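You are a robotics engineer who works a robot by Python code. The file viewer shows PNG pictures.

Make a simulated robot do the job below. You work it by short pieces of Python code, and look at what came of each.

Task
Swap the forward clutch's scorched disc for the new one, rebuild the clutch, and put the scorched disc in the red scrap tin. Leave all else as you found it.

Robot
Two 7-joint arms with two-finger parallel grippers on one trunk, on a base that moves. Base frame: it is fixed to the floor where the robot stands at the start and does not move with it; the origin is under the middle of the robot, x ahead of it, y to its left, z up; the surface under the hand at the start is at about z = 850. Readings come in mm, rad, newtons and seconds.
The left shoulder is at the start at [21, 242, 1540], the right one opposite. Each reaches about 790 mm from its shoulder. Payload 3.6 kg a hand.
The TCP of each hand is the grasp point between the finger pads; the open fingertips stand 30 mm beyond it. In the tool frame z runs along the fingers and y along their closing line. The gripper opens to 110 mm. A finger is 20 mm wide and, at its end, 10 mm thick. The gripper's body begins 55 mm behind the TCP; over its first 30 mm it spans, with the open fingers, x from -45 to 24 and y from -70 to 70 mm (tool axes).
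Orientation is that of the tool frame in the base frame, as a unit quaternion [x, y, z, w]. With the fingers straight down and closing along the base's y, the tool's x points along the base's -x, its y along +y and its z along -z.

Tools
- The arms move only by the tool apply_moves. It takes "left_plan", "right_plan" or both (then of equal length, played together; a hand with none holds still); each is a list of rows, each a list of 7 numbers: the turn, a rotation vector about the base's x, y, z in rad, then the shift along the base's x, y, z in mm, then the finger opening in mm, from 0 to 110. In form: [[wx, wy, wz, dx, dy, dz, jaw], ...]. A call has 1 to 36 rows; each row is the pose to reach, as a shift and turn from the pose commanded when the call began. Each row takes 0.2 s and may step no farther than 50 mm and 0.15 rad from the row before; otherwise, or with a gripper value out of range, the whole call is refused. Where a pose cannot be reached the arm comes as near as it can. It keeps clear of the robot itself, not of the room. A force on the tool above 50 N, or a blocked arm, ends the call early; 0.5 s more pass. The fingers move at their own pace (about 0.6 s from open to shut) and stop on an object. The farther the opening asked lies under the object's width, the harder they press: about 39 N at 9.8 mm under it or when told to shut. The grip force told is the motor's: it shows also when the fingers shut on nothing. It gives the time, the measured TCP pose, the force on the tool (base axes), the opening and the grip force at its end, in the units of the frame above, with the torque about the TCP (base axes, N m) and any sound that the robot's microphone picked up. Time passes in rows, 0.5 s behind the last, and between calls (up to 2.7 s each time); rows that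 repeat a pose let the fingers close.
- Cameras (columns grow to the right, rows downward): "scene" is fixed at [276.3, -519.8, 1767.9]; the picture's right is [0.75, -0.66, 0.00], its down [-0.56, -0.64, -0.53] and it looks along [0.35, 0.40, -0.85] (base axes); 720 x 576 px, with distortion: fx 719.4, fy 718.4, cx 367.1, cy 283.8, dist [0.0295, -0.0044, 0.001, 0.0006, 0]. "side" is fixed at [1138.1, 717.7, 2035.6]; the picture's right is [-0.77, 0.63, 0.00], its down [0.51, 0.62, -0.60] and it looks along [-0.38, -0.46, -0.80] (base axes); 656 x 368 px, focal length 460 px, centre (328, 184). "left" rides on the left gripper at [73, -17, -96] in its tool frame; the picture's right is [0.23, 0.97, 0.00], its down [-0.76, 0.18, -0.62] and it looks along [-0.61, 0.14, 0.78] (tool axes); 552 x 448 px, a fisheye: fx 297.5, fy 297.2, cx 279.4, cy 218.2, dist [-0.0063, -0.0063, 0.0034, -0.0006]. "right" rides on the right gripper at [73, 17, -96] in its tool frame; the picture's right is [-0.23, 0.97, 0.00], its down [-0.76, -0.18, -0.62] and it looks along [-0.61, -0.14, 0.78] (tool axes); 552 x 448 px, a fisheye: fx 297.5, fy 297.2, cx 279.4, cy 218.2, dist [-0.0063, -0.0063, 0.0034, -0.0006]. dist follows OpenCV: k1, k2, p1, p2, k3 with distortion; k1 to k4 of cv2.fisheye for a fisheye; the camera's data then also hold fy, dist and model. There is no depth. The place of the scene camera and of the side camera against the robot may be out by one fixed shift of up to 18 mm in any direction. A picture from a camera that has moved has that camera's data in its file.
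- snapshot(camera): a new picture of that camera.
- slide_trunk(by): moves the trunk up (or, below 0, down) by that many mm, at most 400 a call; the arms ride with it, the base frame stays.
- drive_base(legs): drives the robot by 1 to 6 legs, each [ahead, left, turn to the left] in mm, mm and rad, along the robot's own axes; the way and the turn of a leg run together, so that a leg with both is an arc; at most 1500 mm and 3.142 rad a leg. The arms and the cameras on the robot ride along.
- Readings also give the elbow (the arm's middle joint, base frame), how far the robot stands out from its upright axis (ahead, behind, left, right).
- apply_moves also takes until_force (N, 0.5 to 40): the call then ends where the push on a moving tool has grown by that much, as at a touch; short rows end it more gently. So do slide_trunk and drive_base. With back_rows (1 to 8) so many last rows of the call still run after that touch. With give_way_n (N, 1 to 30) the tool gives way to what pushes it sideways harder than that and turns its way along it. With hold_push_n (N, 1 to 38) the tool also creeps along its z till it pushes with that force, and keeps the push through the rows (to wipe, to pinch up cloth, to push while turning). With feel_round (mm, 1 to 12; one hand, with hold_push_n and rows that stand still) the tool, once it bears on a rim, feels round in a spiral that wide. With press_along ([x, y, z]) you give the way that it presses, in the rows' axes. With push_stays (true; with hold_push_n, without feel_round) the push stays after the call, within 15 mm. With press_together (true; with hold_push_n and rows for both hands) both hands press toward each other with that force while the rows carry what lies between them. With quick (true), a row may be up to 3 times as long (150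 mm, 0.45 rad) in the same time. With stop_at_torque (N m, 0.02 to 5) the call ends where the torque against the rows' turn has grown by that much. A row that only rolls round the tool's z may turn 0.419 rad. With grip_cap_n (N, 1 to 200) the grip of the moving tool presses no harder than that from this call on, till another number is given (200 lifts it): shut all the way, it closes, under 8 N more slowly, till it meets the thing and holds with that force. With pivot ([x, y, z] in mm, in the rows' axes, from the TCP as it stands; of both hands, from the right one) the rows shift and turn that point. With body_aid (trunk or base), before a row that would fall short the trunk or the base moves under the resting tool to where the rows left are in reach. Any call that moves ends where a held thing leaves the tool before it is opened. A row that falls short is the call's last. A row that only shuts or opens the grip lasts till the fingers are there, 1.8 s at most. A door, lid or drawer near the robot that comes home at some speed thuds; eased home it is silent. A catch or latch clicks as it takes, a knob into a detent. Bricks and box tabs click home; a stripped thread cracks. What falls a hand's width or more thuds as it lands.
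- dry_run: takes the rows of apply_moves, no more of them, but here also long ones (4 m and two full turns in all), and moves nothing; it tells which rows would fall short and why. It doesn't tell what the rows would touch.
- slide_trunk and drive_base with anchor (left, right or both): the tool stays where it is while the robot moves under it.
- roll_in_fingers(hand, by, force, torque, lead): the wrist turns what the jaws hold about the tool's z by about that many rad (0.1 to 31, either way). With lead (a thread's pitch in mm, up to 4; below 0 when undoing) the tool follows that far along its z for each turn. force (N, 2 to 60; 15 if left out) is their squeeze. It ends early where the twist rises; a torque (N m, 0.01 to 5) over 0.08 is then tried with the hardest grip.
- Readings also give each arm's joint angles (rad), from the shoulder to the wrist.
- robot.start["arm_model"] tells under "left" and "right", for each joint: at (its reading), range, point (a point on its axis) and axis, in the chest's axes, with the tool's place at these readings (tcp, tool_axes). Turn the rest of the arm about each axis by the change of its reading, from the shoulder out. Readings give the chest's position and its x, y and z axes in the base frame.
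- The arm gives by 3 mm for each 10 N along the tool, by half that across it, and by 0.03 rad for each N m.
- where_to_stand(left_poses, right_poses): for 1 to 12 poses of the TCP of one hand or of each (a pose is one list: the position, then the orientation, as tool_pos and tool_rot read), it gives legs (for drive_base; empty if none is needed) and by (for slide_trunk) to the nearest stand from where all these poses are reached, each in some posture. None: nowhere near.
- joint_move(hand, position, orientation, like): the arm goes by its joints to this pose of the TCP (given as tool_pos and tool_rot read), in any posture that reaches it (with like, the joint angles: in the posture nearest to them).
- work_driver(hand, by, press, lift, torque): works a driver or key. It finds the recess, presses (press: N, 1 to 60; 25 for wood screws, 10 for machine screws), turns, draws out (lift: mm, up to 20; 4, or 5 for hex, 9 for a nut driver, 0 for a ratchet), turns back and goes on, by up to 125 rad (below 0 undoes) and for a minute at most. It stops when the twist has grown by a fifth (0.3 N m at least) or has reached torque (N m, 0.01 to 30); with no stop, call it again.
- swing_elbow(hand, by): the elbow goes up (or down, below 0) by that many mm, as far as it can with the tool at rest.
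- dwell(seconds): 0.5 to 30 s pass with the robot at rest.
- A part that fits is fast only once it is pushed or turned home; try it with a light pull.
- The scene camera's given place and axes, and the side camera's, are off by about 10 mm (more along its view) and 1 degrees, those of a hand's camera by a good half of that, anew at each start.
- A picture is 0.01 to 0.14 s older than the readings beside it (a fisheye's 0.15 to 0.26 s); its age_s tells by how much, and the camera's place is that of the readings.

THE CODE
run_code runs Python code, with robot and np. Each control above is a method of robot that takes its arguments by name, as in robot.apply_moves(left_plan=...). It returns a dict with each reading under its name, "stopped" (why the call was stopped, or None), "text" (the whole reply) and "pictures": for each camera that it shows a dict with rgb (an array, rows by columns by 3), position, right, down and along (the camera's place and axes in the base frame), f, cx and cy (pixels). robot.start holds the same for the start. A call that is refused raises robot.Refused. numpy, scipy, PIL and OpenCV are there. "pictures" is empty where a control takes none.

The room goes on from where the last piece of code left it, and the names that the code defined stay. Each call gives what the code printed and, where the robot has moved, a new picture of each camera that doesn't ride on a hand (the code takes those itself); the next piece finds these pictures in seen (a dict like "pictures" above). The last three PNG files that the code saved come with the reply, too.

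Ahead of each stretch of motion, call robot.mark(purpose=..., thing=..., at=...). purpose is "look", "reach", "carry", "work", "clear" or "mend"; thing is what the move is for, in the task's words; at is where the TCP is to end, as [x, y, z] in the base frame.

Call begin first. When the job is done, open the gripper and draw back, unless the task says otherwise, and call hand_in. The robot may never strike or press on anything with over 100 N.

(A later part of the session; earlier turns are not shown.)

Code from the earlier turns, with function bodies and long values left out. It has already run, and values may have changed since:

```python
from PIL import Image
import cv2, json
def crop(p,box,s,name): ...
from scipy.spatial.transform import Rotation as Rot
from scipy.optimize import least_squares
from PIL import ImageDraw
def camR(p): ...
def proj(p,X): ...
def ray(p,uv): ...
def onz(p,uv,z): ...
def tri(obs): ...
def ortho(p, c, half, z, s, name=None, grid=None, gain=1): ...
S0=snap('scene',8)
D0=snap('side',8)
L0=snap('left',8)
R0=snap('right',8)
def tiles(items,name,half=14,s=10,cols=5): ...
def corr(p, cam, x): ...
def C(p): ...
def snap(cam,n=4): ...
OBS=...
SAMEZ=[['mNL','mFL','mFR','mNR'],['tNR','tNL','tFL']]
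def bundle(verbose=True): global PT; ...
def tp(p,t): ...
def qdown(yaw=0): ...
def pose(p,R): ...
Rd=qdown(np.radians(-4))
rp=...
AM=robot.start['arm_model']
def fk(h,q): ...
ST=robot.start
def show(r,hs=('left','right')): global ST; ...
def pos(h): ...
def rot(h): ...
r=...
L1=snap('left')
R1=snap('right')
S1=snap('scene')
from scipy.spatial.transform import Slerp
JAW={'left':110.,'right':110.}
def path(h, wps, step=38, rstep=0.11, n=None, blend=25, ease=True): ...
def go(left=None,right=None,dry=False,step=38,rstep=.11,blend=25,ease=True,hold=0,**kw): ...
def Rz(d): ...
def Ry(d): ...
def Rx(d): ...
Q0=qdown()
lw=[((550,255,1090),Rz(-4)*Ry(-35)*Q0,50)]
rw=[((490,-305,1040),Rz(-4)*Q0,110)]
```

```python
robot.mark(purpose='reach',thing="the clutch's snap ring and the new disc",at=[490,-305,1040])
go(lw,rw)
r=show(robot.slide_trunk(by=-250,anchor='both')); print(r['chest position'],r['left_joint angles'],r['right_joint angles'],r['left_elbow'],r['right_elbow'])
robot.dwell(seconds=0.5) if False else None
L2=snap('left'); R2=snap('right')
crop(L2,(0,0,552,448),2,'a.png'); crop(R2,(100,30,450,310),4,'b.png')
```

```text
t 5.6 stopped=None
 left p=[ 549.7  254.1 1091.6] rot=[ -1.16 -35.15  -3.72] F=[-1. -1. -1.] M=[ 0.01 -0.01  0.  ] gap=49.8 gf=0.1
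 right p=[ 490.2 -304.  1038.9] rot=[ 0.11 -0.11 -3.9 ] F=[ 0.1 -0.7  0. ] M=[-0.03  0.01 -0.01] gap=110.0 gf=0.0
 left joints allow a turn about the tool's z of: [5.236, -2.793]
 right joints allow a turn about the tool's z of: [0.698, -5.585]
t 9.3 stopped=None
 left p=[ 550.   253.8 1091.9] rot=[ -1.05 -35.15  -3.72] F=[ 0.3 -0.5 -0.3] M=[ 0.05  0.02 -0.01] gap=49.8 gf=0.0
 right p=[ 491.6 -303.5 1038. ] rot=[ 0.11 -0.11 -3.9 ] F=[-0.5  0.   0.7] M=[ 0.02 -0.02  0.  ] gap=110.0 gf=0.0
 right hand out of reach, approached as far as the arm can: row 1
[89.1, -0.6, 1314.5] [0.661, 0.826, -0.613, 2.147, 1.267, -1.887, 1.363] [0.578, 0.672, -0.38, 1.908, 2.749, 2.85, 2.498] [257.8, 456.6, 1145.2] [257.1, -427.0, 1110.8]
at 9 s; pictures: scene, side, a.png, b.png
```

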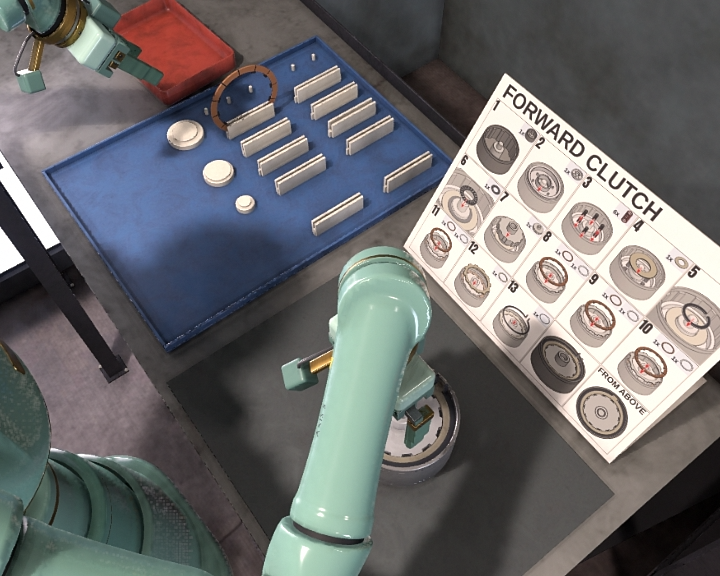

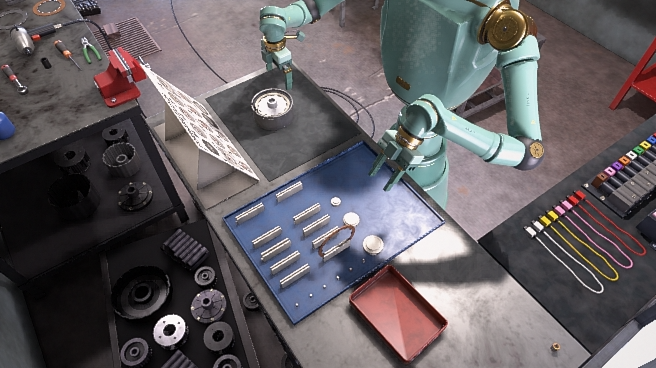

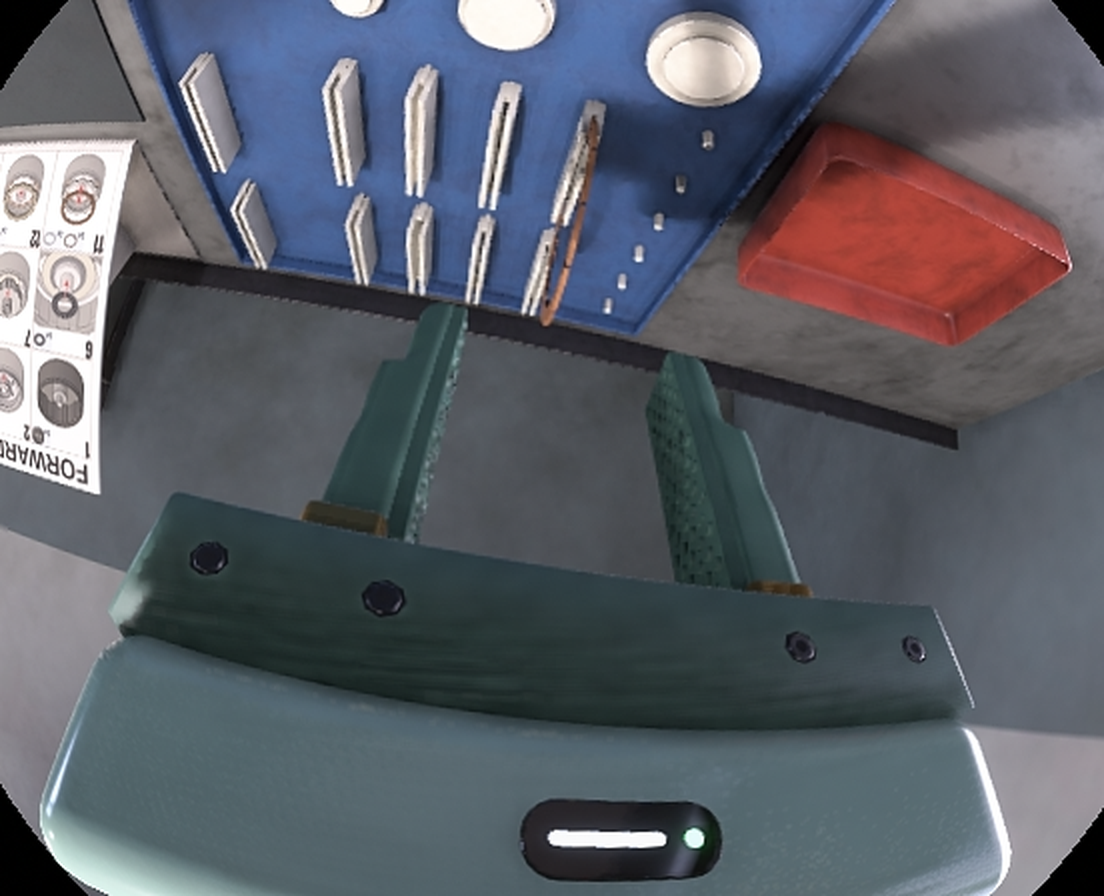

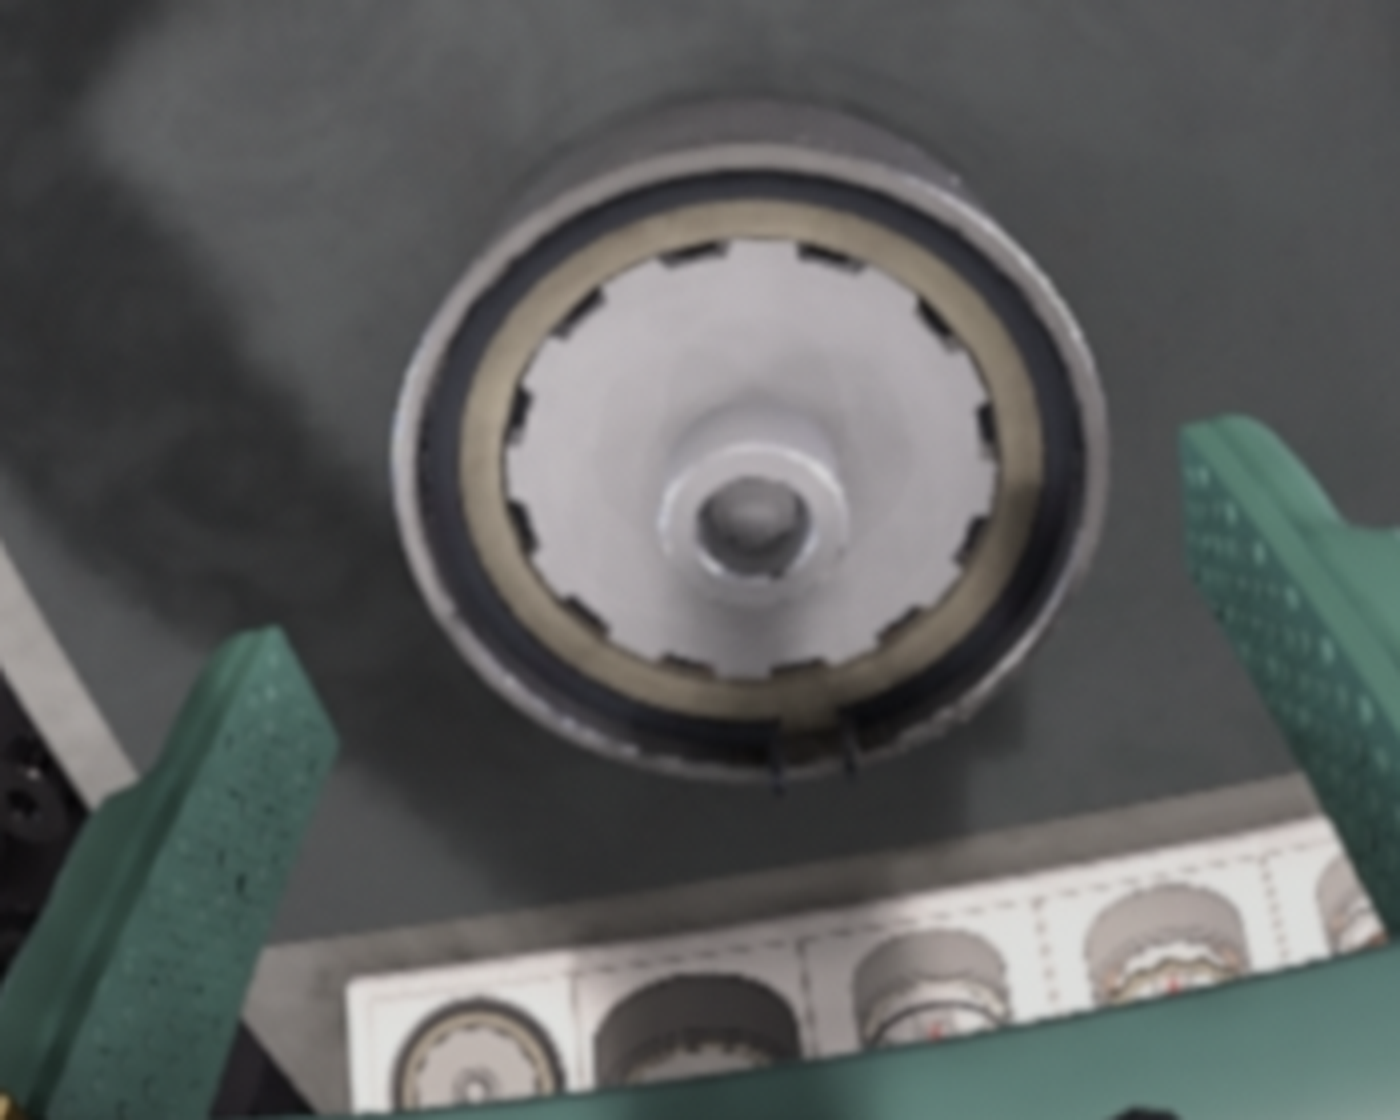

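```python
def blob(p,X,z,rad=9,dark=True):
    # centroid of a dark blob near X on plane z, returned as pixel
    s=6; im=ortho(C(p),X,rad,z,s).astype(float).mean(2)
    n=im.shape[0]; g=(np.arange(n)+.5)/s-rad; yy,xx=np.meshgrid(g,g)
    return im,xx,yy
cx,cy=525.6,-305.4
for nm,p in(('a',R1),('b',R2)): ortho(C(p),(cx,cy),85,904.4,6,nm+'.png',10,gain=1.4)
it=[]
for p in (L1,L2,R1,R2):
    for n in PT:
        uv=proj(C(p),PT[n])
        if 5<uv[0]<547 and 5<uv[1]<330: it.append((p,uv)); print(len(it)-1,p['cam'],n,uv)
tiles(it,'c.png')
```

```text
0 left mNL [269.74  74.1 ]
1 left mFL [209.29 286.67]
2 left boss [ 48.01 210.24]
3 left tNR [297.25 107.9 ]
4 left tNL [518.04 202.62]
5 left mFL [68.68 59.24]
6 left tFL [317.58 168.14]
7 right mFL [503.18 236.09]
8 right mFR [234.94 276.14]
9 right mNR [147.07  22.79]
10 right boss [404.23 201.97]
11 right mFL [479.98 209.97]
12 right mFR [161.82 267.38]
13 right mNR [35.22 21.93]
14 right boss [289.65 160.26]
at 9 s; pictures: a.png, b.png, c.png
```

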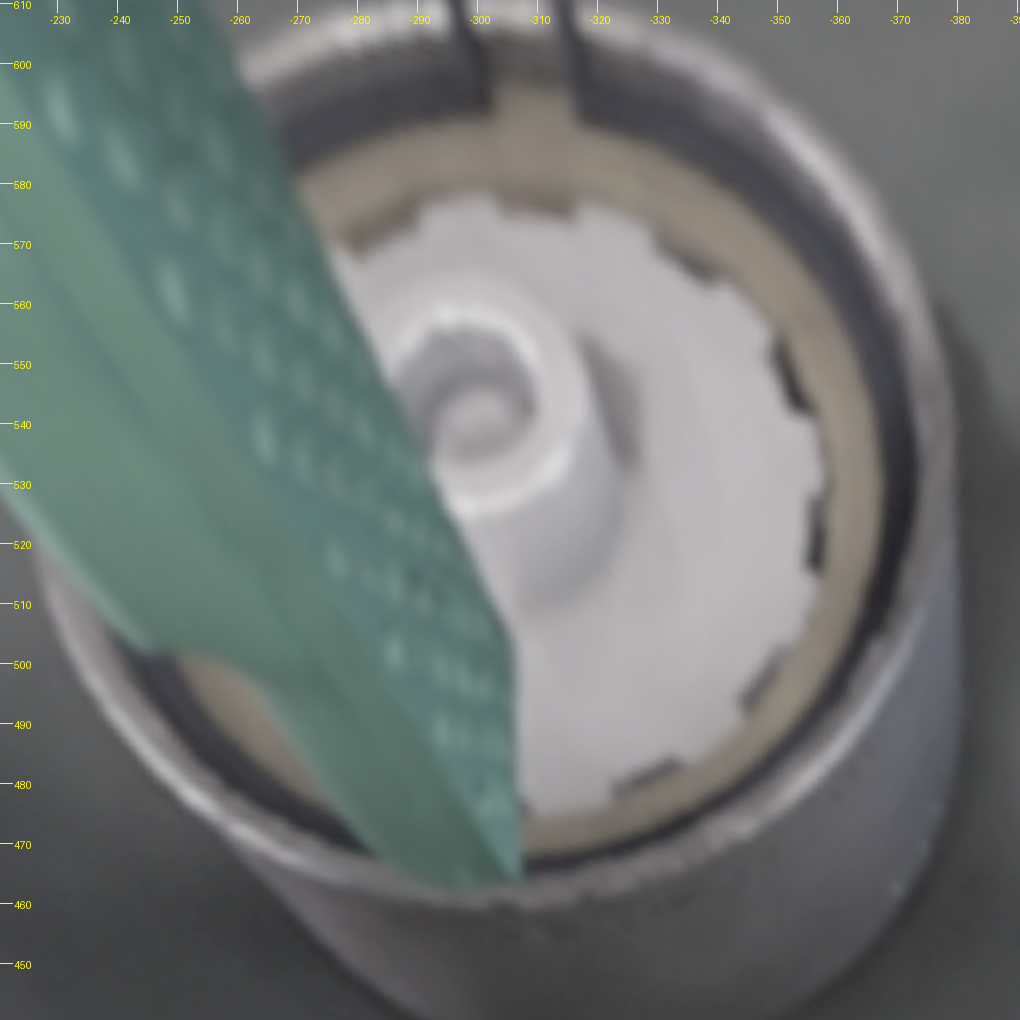

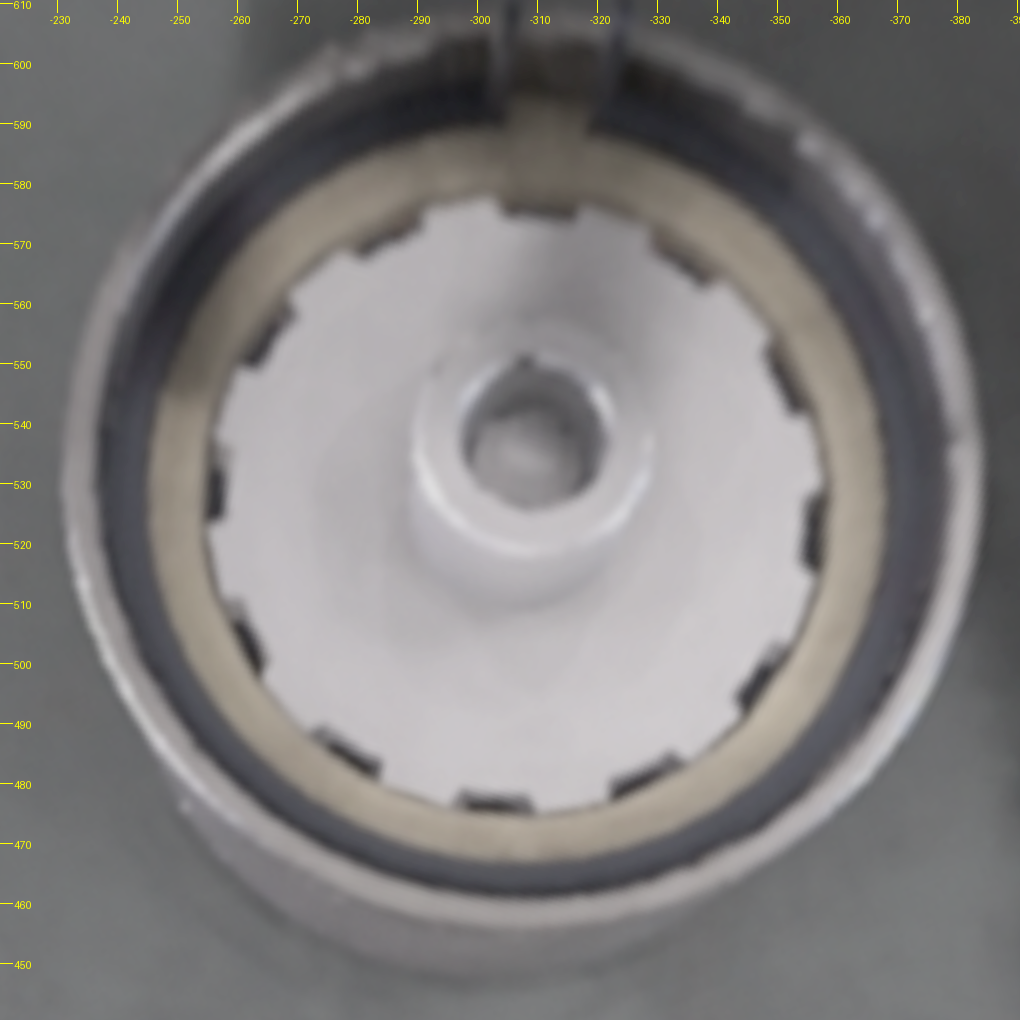

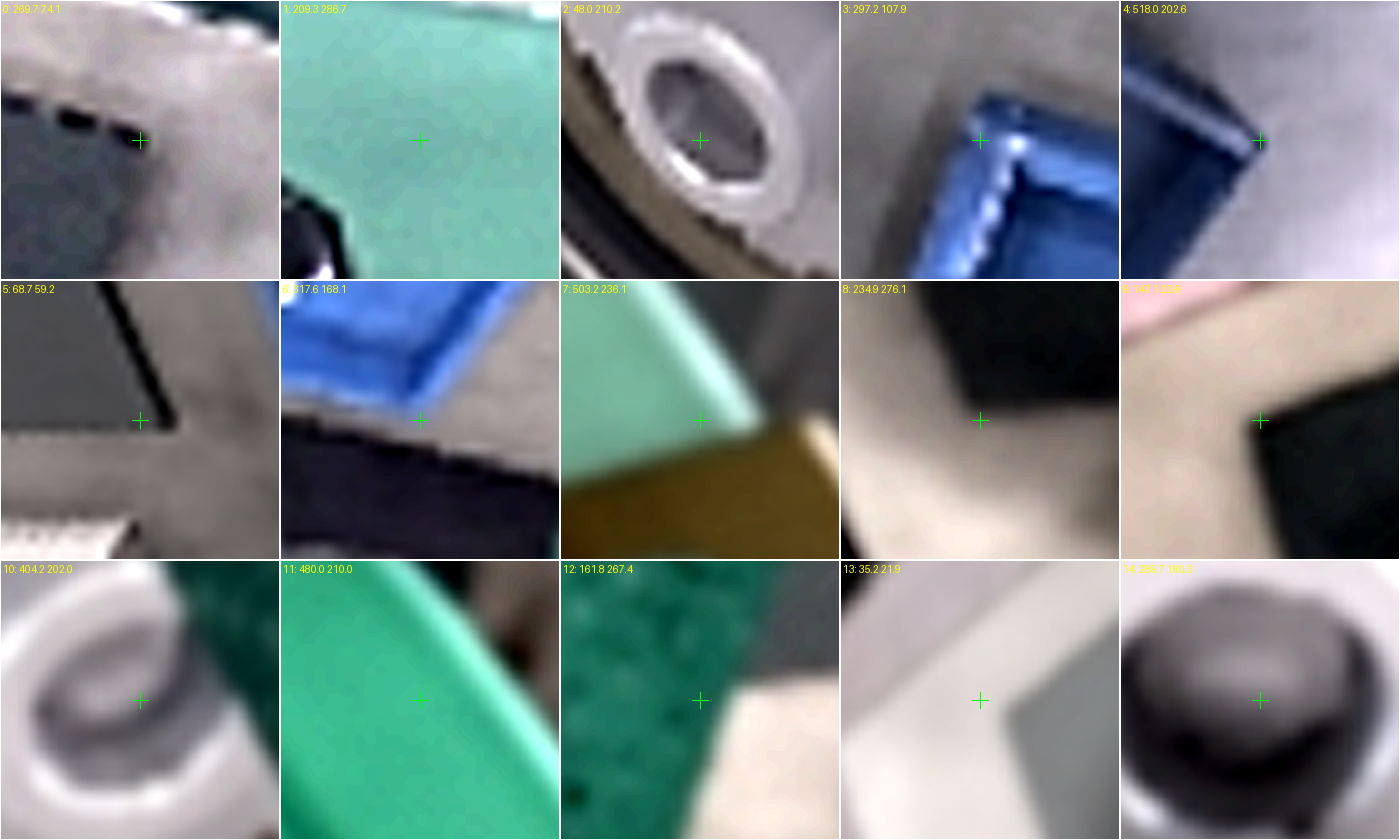

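```python
def o2p(p,c,half,z,s,px,py):
    return tuple(proj(C(p),[c[0]+half-(py+.5)/s,c[1]+half-(px+.5)/s,z]))
A=lambda p,x,y:(p,o2p(p,(525.6,-305.4),85,904.4,6,x,y))
B=lambda p,x,y:(p,o2p(p,(525.59,-305.36),95,904.4,6,x,y))
new={'n0':[A(R2,538,219),A(R1,536,219),B(S0,591,283),B(R0,590,279)],
'n3':[A(R2,806,532),A(R1,807,534),B(S0,855,594),B(R0,862,592)],
'n6':[A(R2,495,797),B(S0,546,855),B(R0,546,852)],
'n9':[A(R2,226,485),B(S0,282,543)],
'n5':[A(R2,643,770),A(R1,645,772),B(S0,692,828),B(R0,698,828)]}
OBS.update(new); SAMEZ.append(list(new))
OBS['mNL'].append((L1,(270.6,73.8))); OBS['boss']+=[(L1,(48.8,208.4)),(R1,(402.7,202.2)),(R2,(288.3,160.6))]
OBS['tNR'].append((L1,(297.5,106.5))); OBS['tNL'].append((L1,(518.5,203.3))); OBS['mFL'].append((L2,(71.5,60.3))); OBS['tFL'].append((L2,(316.8,167.8)))
OBS['mFR'].append((R1,(233.6,275.8))); OBS['mNR']+=[(R1,(145.5,23.3)),(R2,(37.2,23.0))]
bundle()
e=(590,-311,915)
tiles([(p,proj(C(p),e)) for p in (S0,R1,R2,L1,D0,S1)],'a.png',half=20,s=11,cols=3)
```

```text
tNR left [ 0.42 -1.22]
known left [-0.02 -0.27]
known left [0.03 0.28]
known left [ 0.1  -1.15]
known left [-0.8  0.5]
known right [ 0.13 -0.2 ]
known right [-0.23  0.16]
known right [ 0.18 -0.82]
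known right [0.17 0.49]
known scene [ 0.27 -0.99]
known side [ 0.13 -0.16]
known side [ 0.74 -0.5 ]
known side [-0.13 -0.02]
known side [ 0.48 -0.09]
scene [-1.23 13.66  5.86] [-0.25  0.61  0.67]
side [ 1.37 -1.87 -4.32] [-0.56  0.62  0.3 ]
left [-1.72 -2.13 -4.9 ] [-0.28  0.49 -0.07]
right [ 0.95 -1.13  6.33] [-0.21 -0.69  0.71]
mNL [338.04 -45.61 849.47] [0.88 0.81 1.09]
mFL [712.48 -76.06 849.47] [1.48 1.25 1.08]
mFR [ 670.56 -545.99  849.45] [1.42 1.42 1.1 ]
mNR [ 298.52 -515.23  849.45] [1.01 1.16 1.09]
boss [ 526.17 -307.63  924.21] [0.82 0.6  1.24]
tNR [364.65  -9.31 865.35] [0.91 0.75 1.56]
tNL [395.82 390.18 865.25] [1.62 2.4  1.57]
tFL [934.83 348.76 865.24] [2.84 1.86 1.58]
n0 [ 574.02 -311.55  903.01] [0.89 0.72 1.16]
n3 [ 521.76 -356.21  903.05] [0.77 0.73 1.14]
n6 [ 477.84 -303.73  903.1 ] [0.66 0.63 1.16]
n9 [ 530.1  -259.29  903.02] [0.76 0.65 1.17]
n5 [ 482.21 -328.76  903.04] [0.66 0.65 1.14]
at 9 s; pictures: a.png
```

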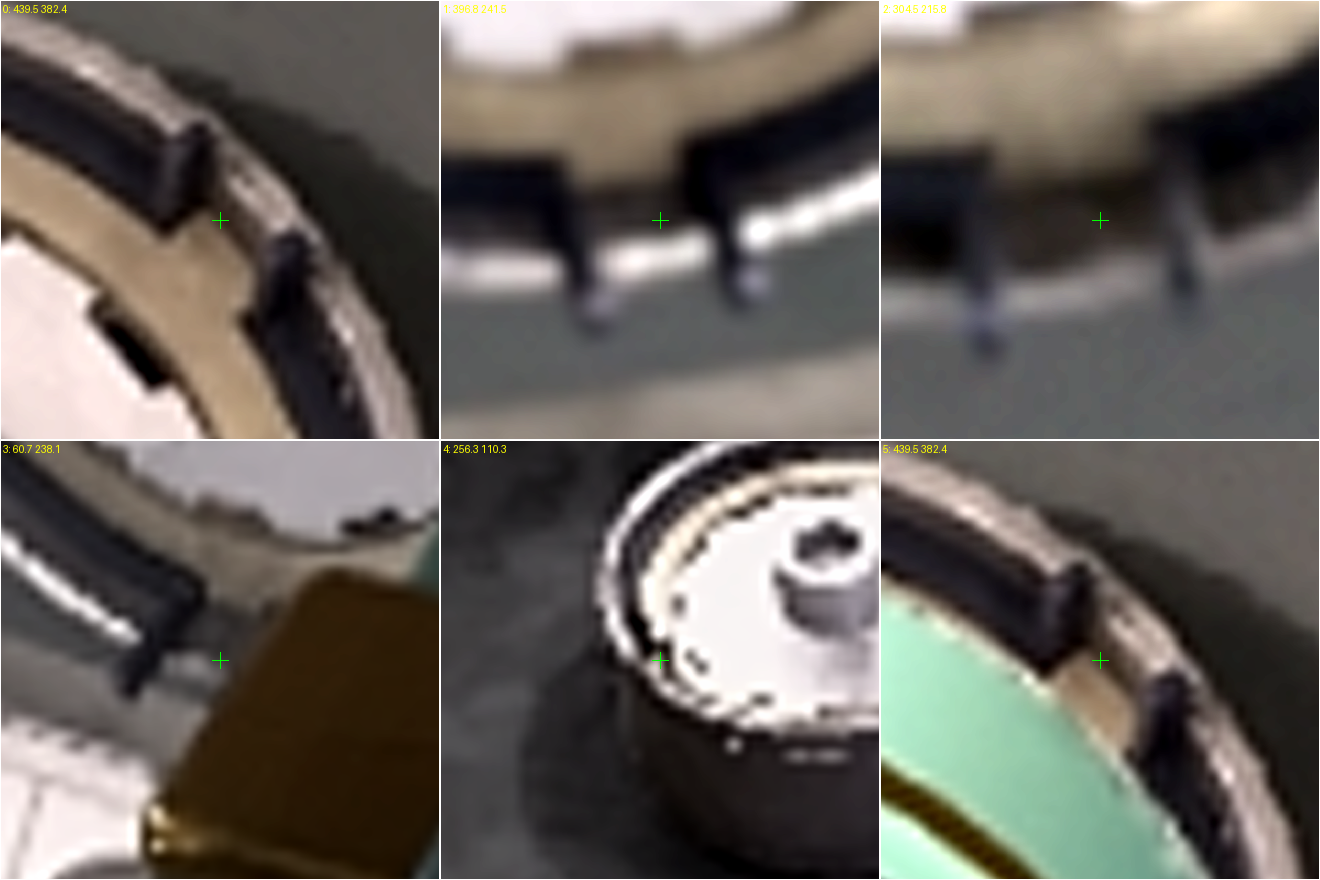

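```python
OBS['eA']=[(S0,(437.5,374.9)),(R1,(403.3,247.4)),(R2,(312.4,222.9))]
OBS['eB']=[(S0,(446.1,384.7)),(R1,(389.9,249.2)),(R2,(294.2,226.5)),(L1,(52.7,240.1))]
bundle(False); print(PT['eA'],PT['eB'],PT['boss'],(PT['n0']+PT['n6']+PT['n3']+PT['n9'])/4)
def circ(c,r,z,a=None):
    a=np.radians(np.arange(0,361,3)) if a is None else np.radians(a)
    return np.stack([c[0]+r*np.cos(a),c[1]+r*np.sin(a),z+0*a],-1)
def edgefit(ps,c,r,z,sign,w=2.0,angs=None,it=3,fix=None,ch=None,pr=True):
    # fit a level circle to edges; sign +1: brighter outward
    x=np.array([c[0],c[1],r,z],float)
    for k in range(it):
        E=[]
        for ip,p in enumerate(ps):
            q=C(p); g=(p['rgb'].astype(np.float32).mean(2) if ch is None else ch(p['rgb'].astype(np.float32))).astype(np.float32)
            aa=np.arange(0,360,3) if angs is None or angs[ip] is None else np.array(angs[ip])
            t=np.arange(-w,w+.01,.1)
            for a in aa:
                X=np.stack([x[0]+(x[2]+t)*np.cos(np.radians(a)),x[1]+(x[2]+t)*np.sin(np.radians(a)),x[3]+0*t],-1)
                uv=proj(q,X).astype(np.float32); v=cv2.remap(g,uv[None,:,0],uv[None,:,1],cv2.INTER_CUBIC)[0]
                d=sign*np.gradient(cv2.GaussianBlur(v[None],(0,0),3)[0]); i=d.argmax()
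                if 2<i<len(t)-3 and d[i]>.35: E.append((ip,ray(q,uv[i])[0],q['position']))
        D=np.array([e[1] for e in E]); O=np.array([e[2] for e in E])
        def f(y):
            Xp=O+D*((y[3]-O[:,2])/D[:,2])[:,None]; res=np.hypot(Xp[:,0]-y[0],Xp[:,1]-y[1])-y[2]
            if fix: res=np.r_[res,[(y[i]-v)*100 for i,v in fix.items()]]
            return res
        s=least_squares(f,x,loss='cauchy',f_scale=.3); x=s.x
    if pr: print('circle',x,'n',len(E),'mad %.2f'%np.median(np.abs(s.fun)))
    return x
def overlay(p,curves,name,c=None,half=110,s=5,gain=1.3):
    q=C(p); u,v=proj(q,c) if len(c)==3 else c
    g=(np.arange(2*half*s)+.5)/s-half; mx,my=np.meshgrid((u+g).astype(np.float32),(v+g).astype(np.float32))
    t=cv2.remap(p['rgb'],mx,my,cv2.INTER_CUBIC); t=(255*(t/255.)**(1/gain)).astype(np.uint8)
    I=Image.fromarray(t); d=ImageDraw.Draw(I)
    for i,cv in enumerate(curves):
        uv=(proj(q,cv)-[u,v]+half)*s-.5
        for a in uv.reshape(-1,2): d.ellipse([a[0]-1,a[1]-1,a[0]+1,a[1]+1],fill=['red','lime','cyan','yellow','magenta','orange'][i%6])
    I.save(name)
DC=np.array([526,-307.7])
sA=np.r_[np.arange(-130,140,3)]
rin=edgefit([S0,R2,R1],DC,68,913,+1,angs=[sA,None,np.arange(-170,10,3)])
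rout=edgefit([S0,R2,R1],DC,73,913,-1,angs=[sA,None,np.arange(-170,10,3)])
sr=edgefit([S0,R2,R1],DC,60.5,905,-1,angs=[sA,None,np.arange(-170,10,3)])
cs=[circ(x,x[2],x[3]) for x in(rin,rout,sr)]
overlay(R2,cs,'a.png',(526,-307.7,910)); overlay(S0,cs,'b.png',(526,-307.7,910),half=70,s=8); overlay(L1,cs,'c.png',(526,-307.7,910),half=70,s=8)
```

```text
[ 592.53 -305.1   924.3 ] [ 590.94 -321.73  924.28] [ 526.34 -307.67  924.21] [ 526.11 -307.74  902.93]
circle [ 526.35 -307.67   67.97  914.61] n 267 mad 0.21
circle [ 526.18 -307.66   72.82  914.69] n 266 mad 0.30
circle [ 526.58 -307.66   60.47  906.37] n 266 mad 0.22
at 9 s; pictures: a.png, b.png, c.png
```

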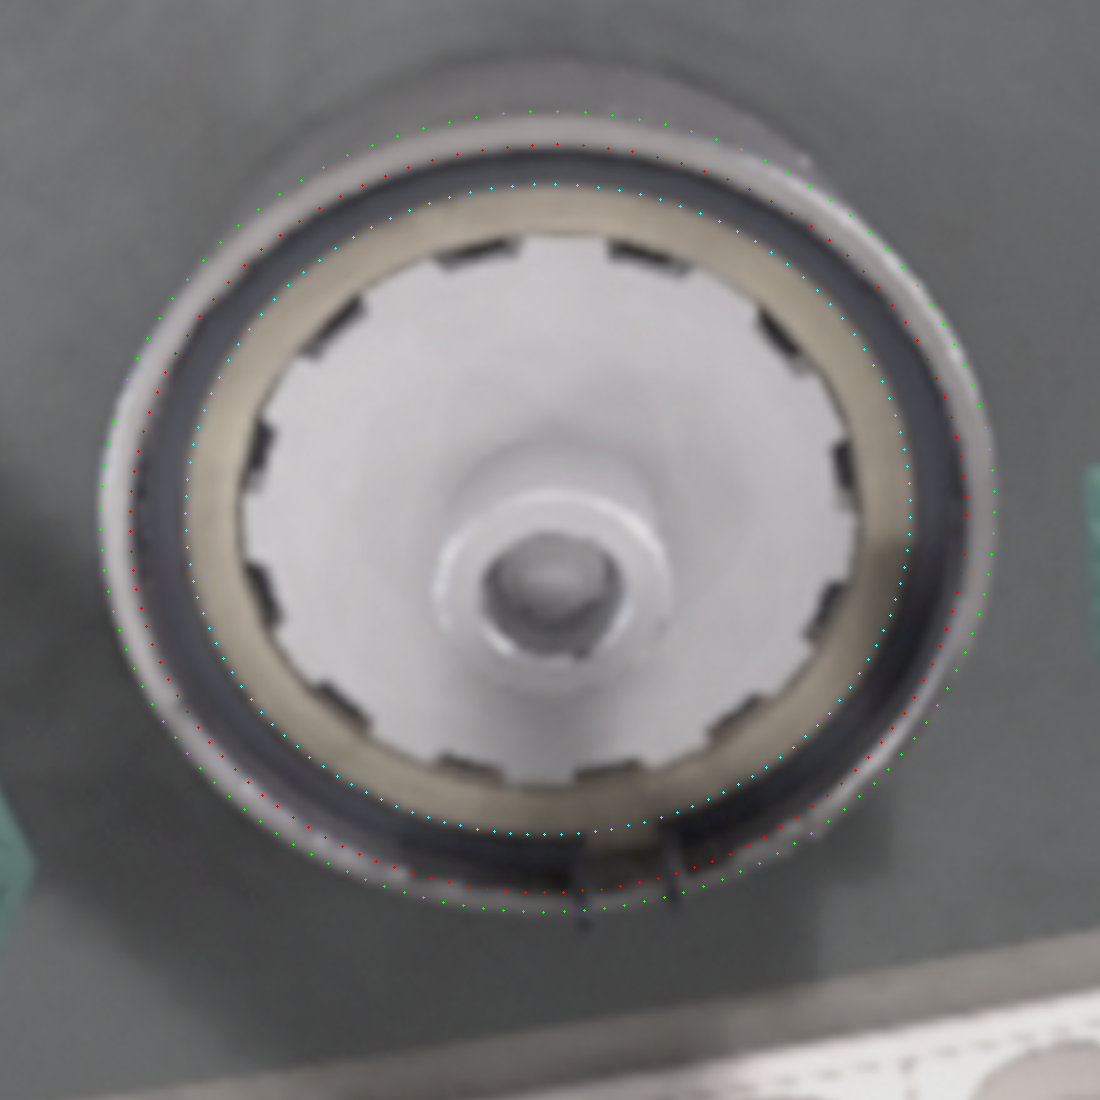

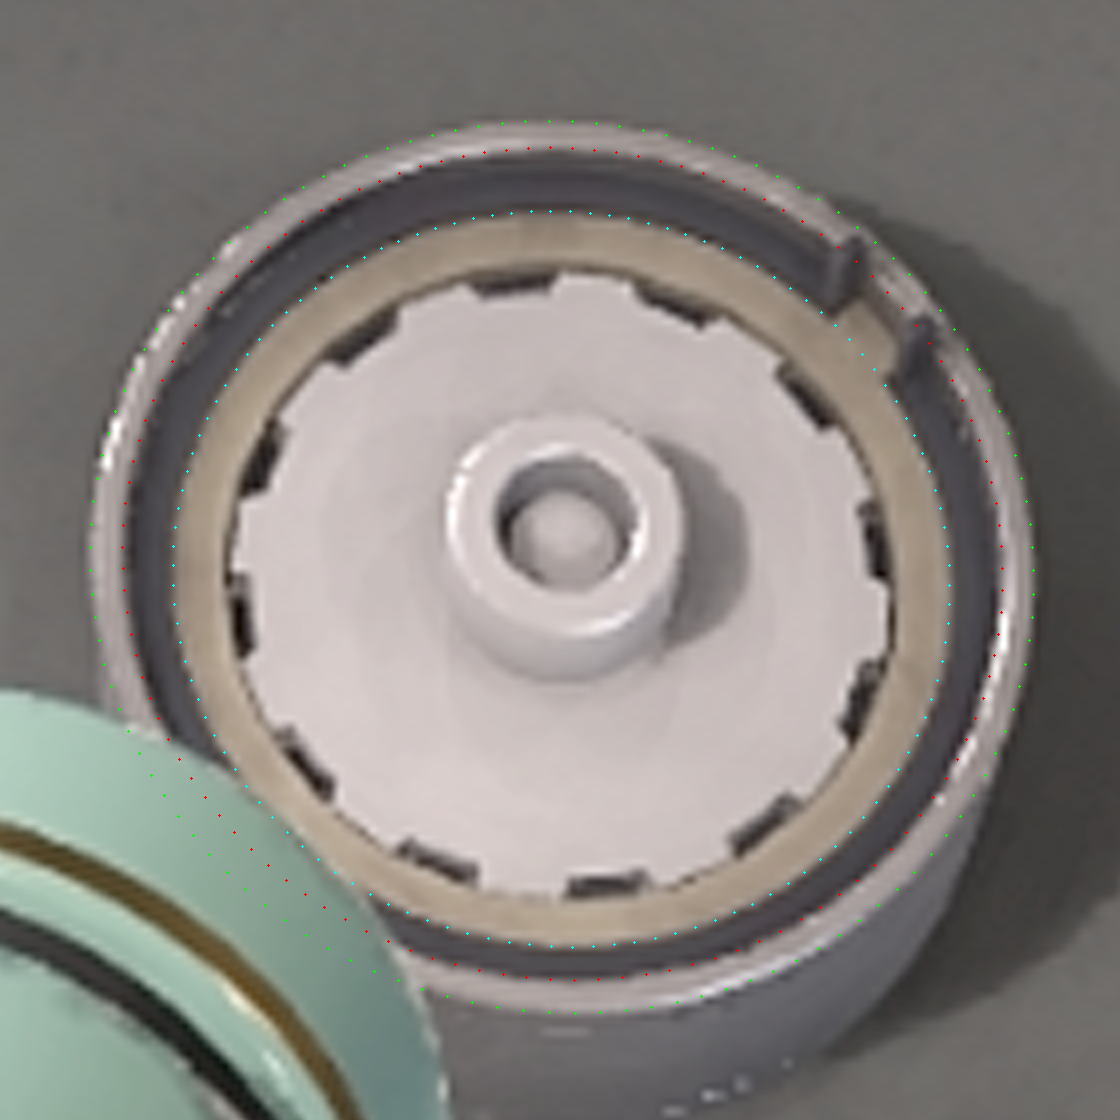

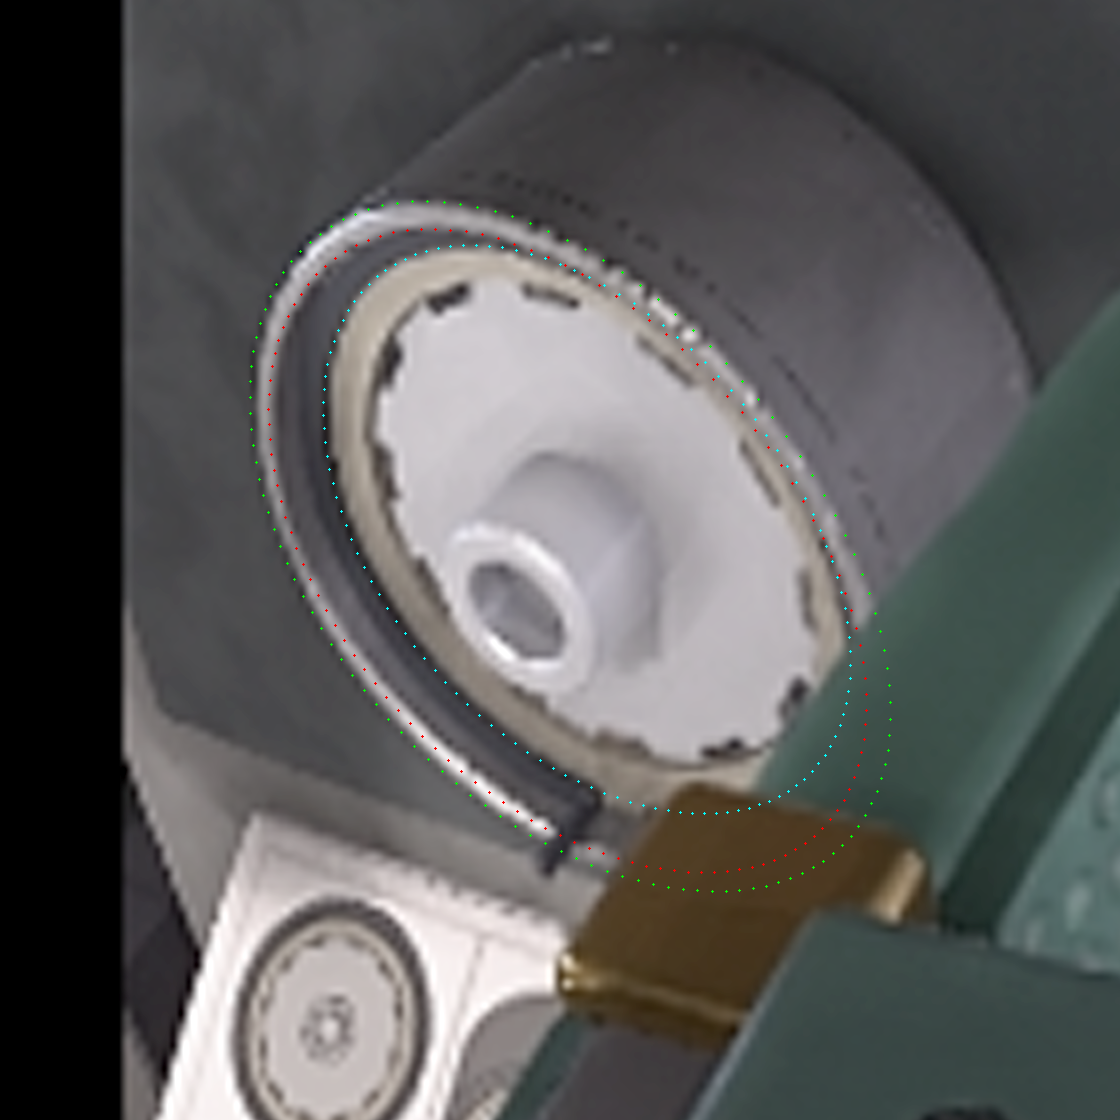

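```python
DC=np.array([526.3,-307.7]); EAR=np.array([591.4,-313.4]); Qe=Rz(-5)*Q0
robot.mark(purpose='reach',thing="the snap ring's ears",at=[591.4,-313.4,946])
w=[((580,-312,1000),Qe,45),((*EAR,962),Qe,36)]
go(right=w,dry=True); go(right=w); print(ST['right_joint angles'],ST['chest position'])
R3=snap('right'); S3=snap('scene')
def fingers(h,gap=None,r=None):
    r=r or ST; p=np.array(r[h+'_tool_pos']); R=Rot.from_quat(r[h+'_tool_rot']); g=(r[h+'_finger_gap'] if gap is None else gap)/2
    t=np.linspace(0,1,11)[:,None]; out=[]
    for s in(1,-1):
        cs=np.array([[10,s*g,30],[-10,s*g,30],[-10,s*(g+10),30],[10,s*(g+10),30],[10,s*g,30]],float)
        for i in range(4): out.append(cs[i]+(cs[i+1]-cs[i])*t)
    return p+R.apply(np.concatenate(out))
overlay(R3,cs+[np.array([PT['eA'],PT['eB']]),fingers('right')],'a.png',(280,130),half=170,s=4)
```

```text
6 every row is in reach
t 11.2 stopped=None
 right p=[ 589.7 -314.2  963.4] rot=[-0.23  0.34 -5.04] F=[ 1.2 -0.1  0.3] M=[ 0.    0.01 -0.03] gap=36.2 gf=0.0
 right joints allow a turn about the tool's z of: [1.047, -5.585]
[0.689, 0.284, -0.161, 1.302, 2.538, 2.449, 2.36] [89.3, -0.0, 1314.1]
at 11 s; pictures: scene, side, a.png
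```

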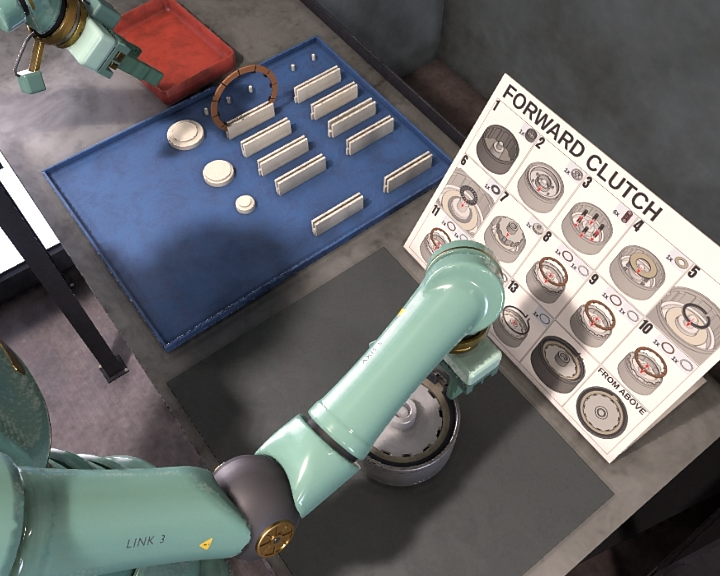

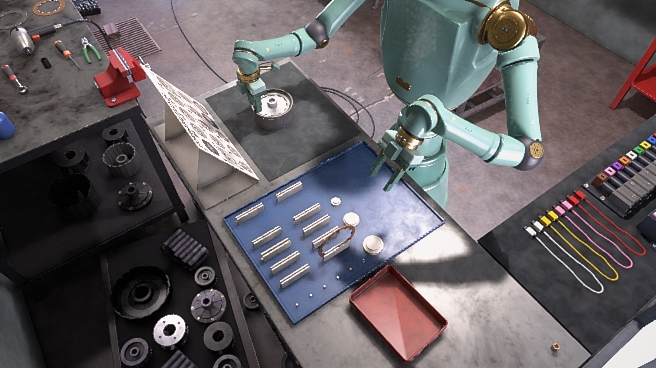

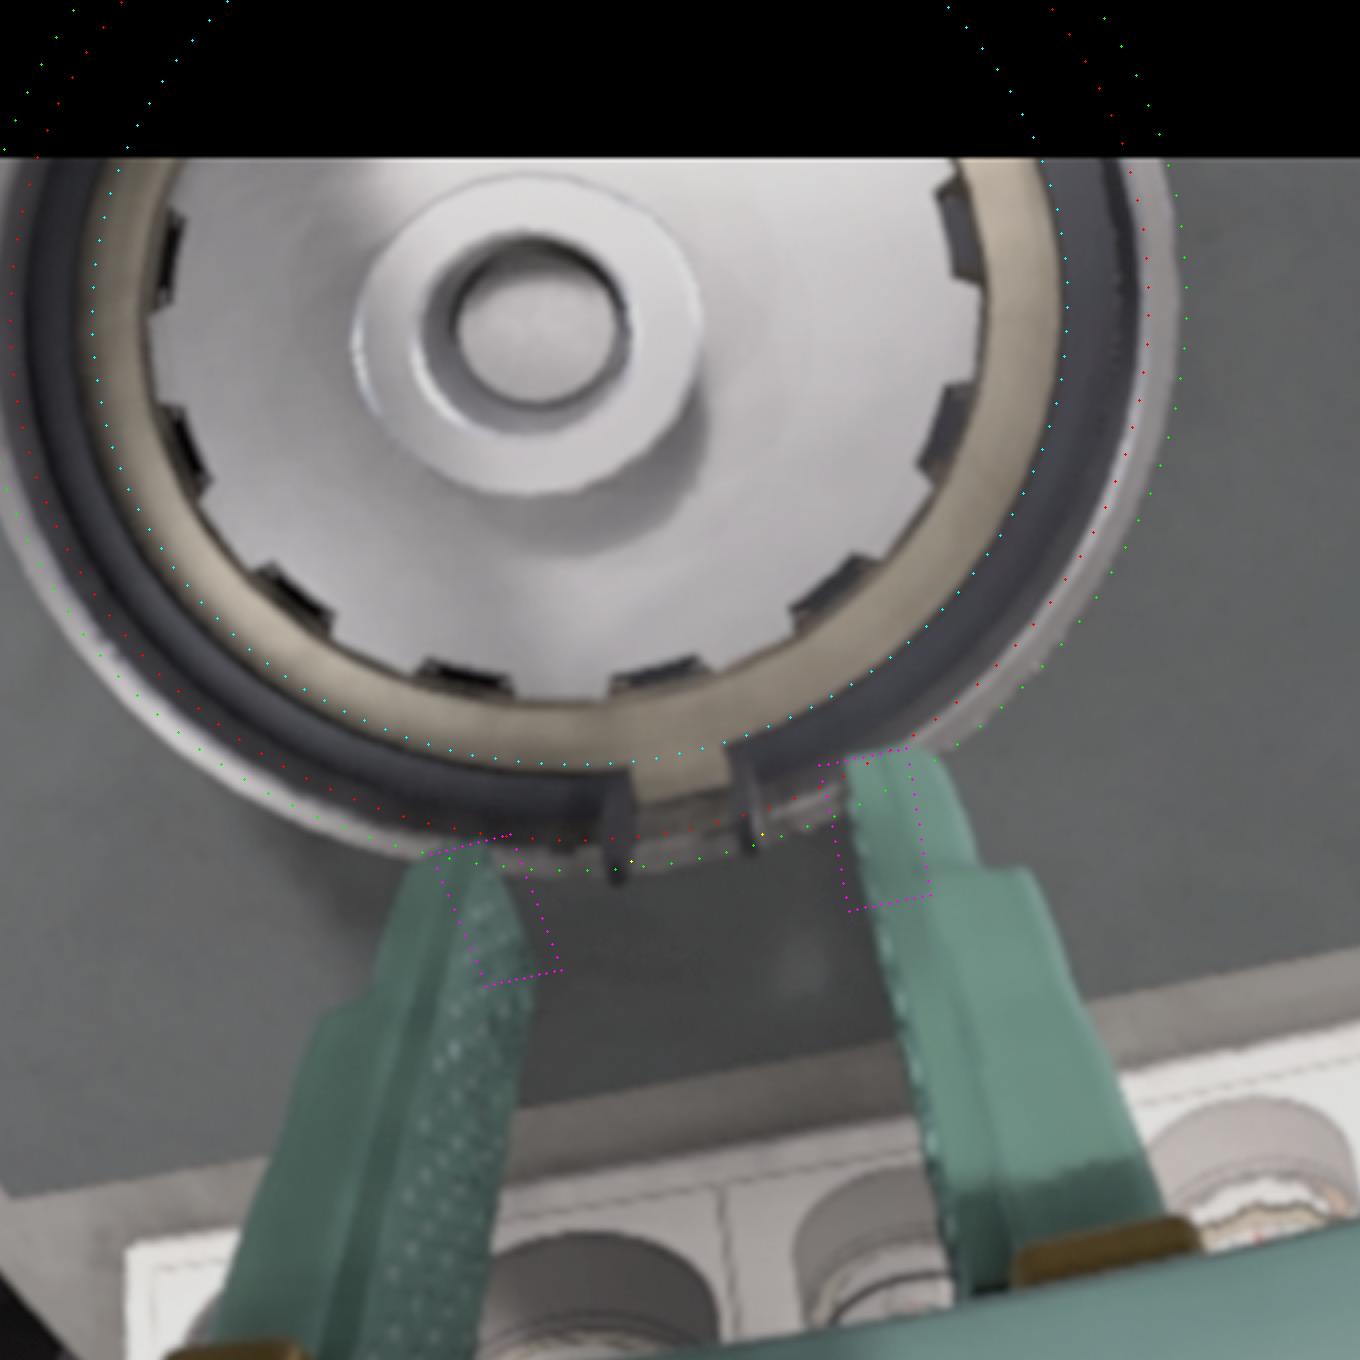

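```python
R3['rd']=dict(ST); 
tiles([(R3,(230.5,171)),(R3,(243,209)),(R3,(322,149)),(L2,(233,153)),(L2,(333.5,176)),(L2,(323,203)),(R3,(242,43)),(R3,(274,129)),(R3,(281,175))],'a.png',half=30,s=7,cols=3)
ortho(C(R3),DC,85,903,7,'b.png',10,gain=1.3)
```

```text
at 11 s; pictures: a.png, b.png
```

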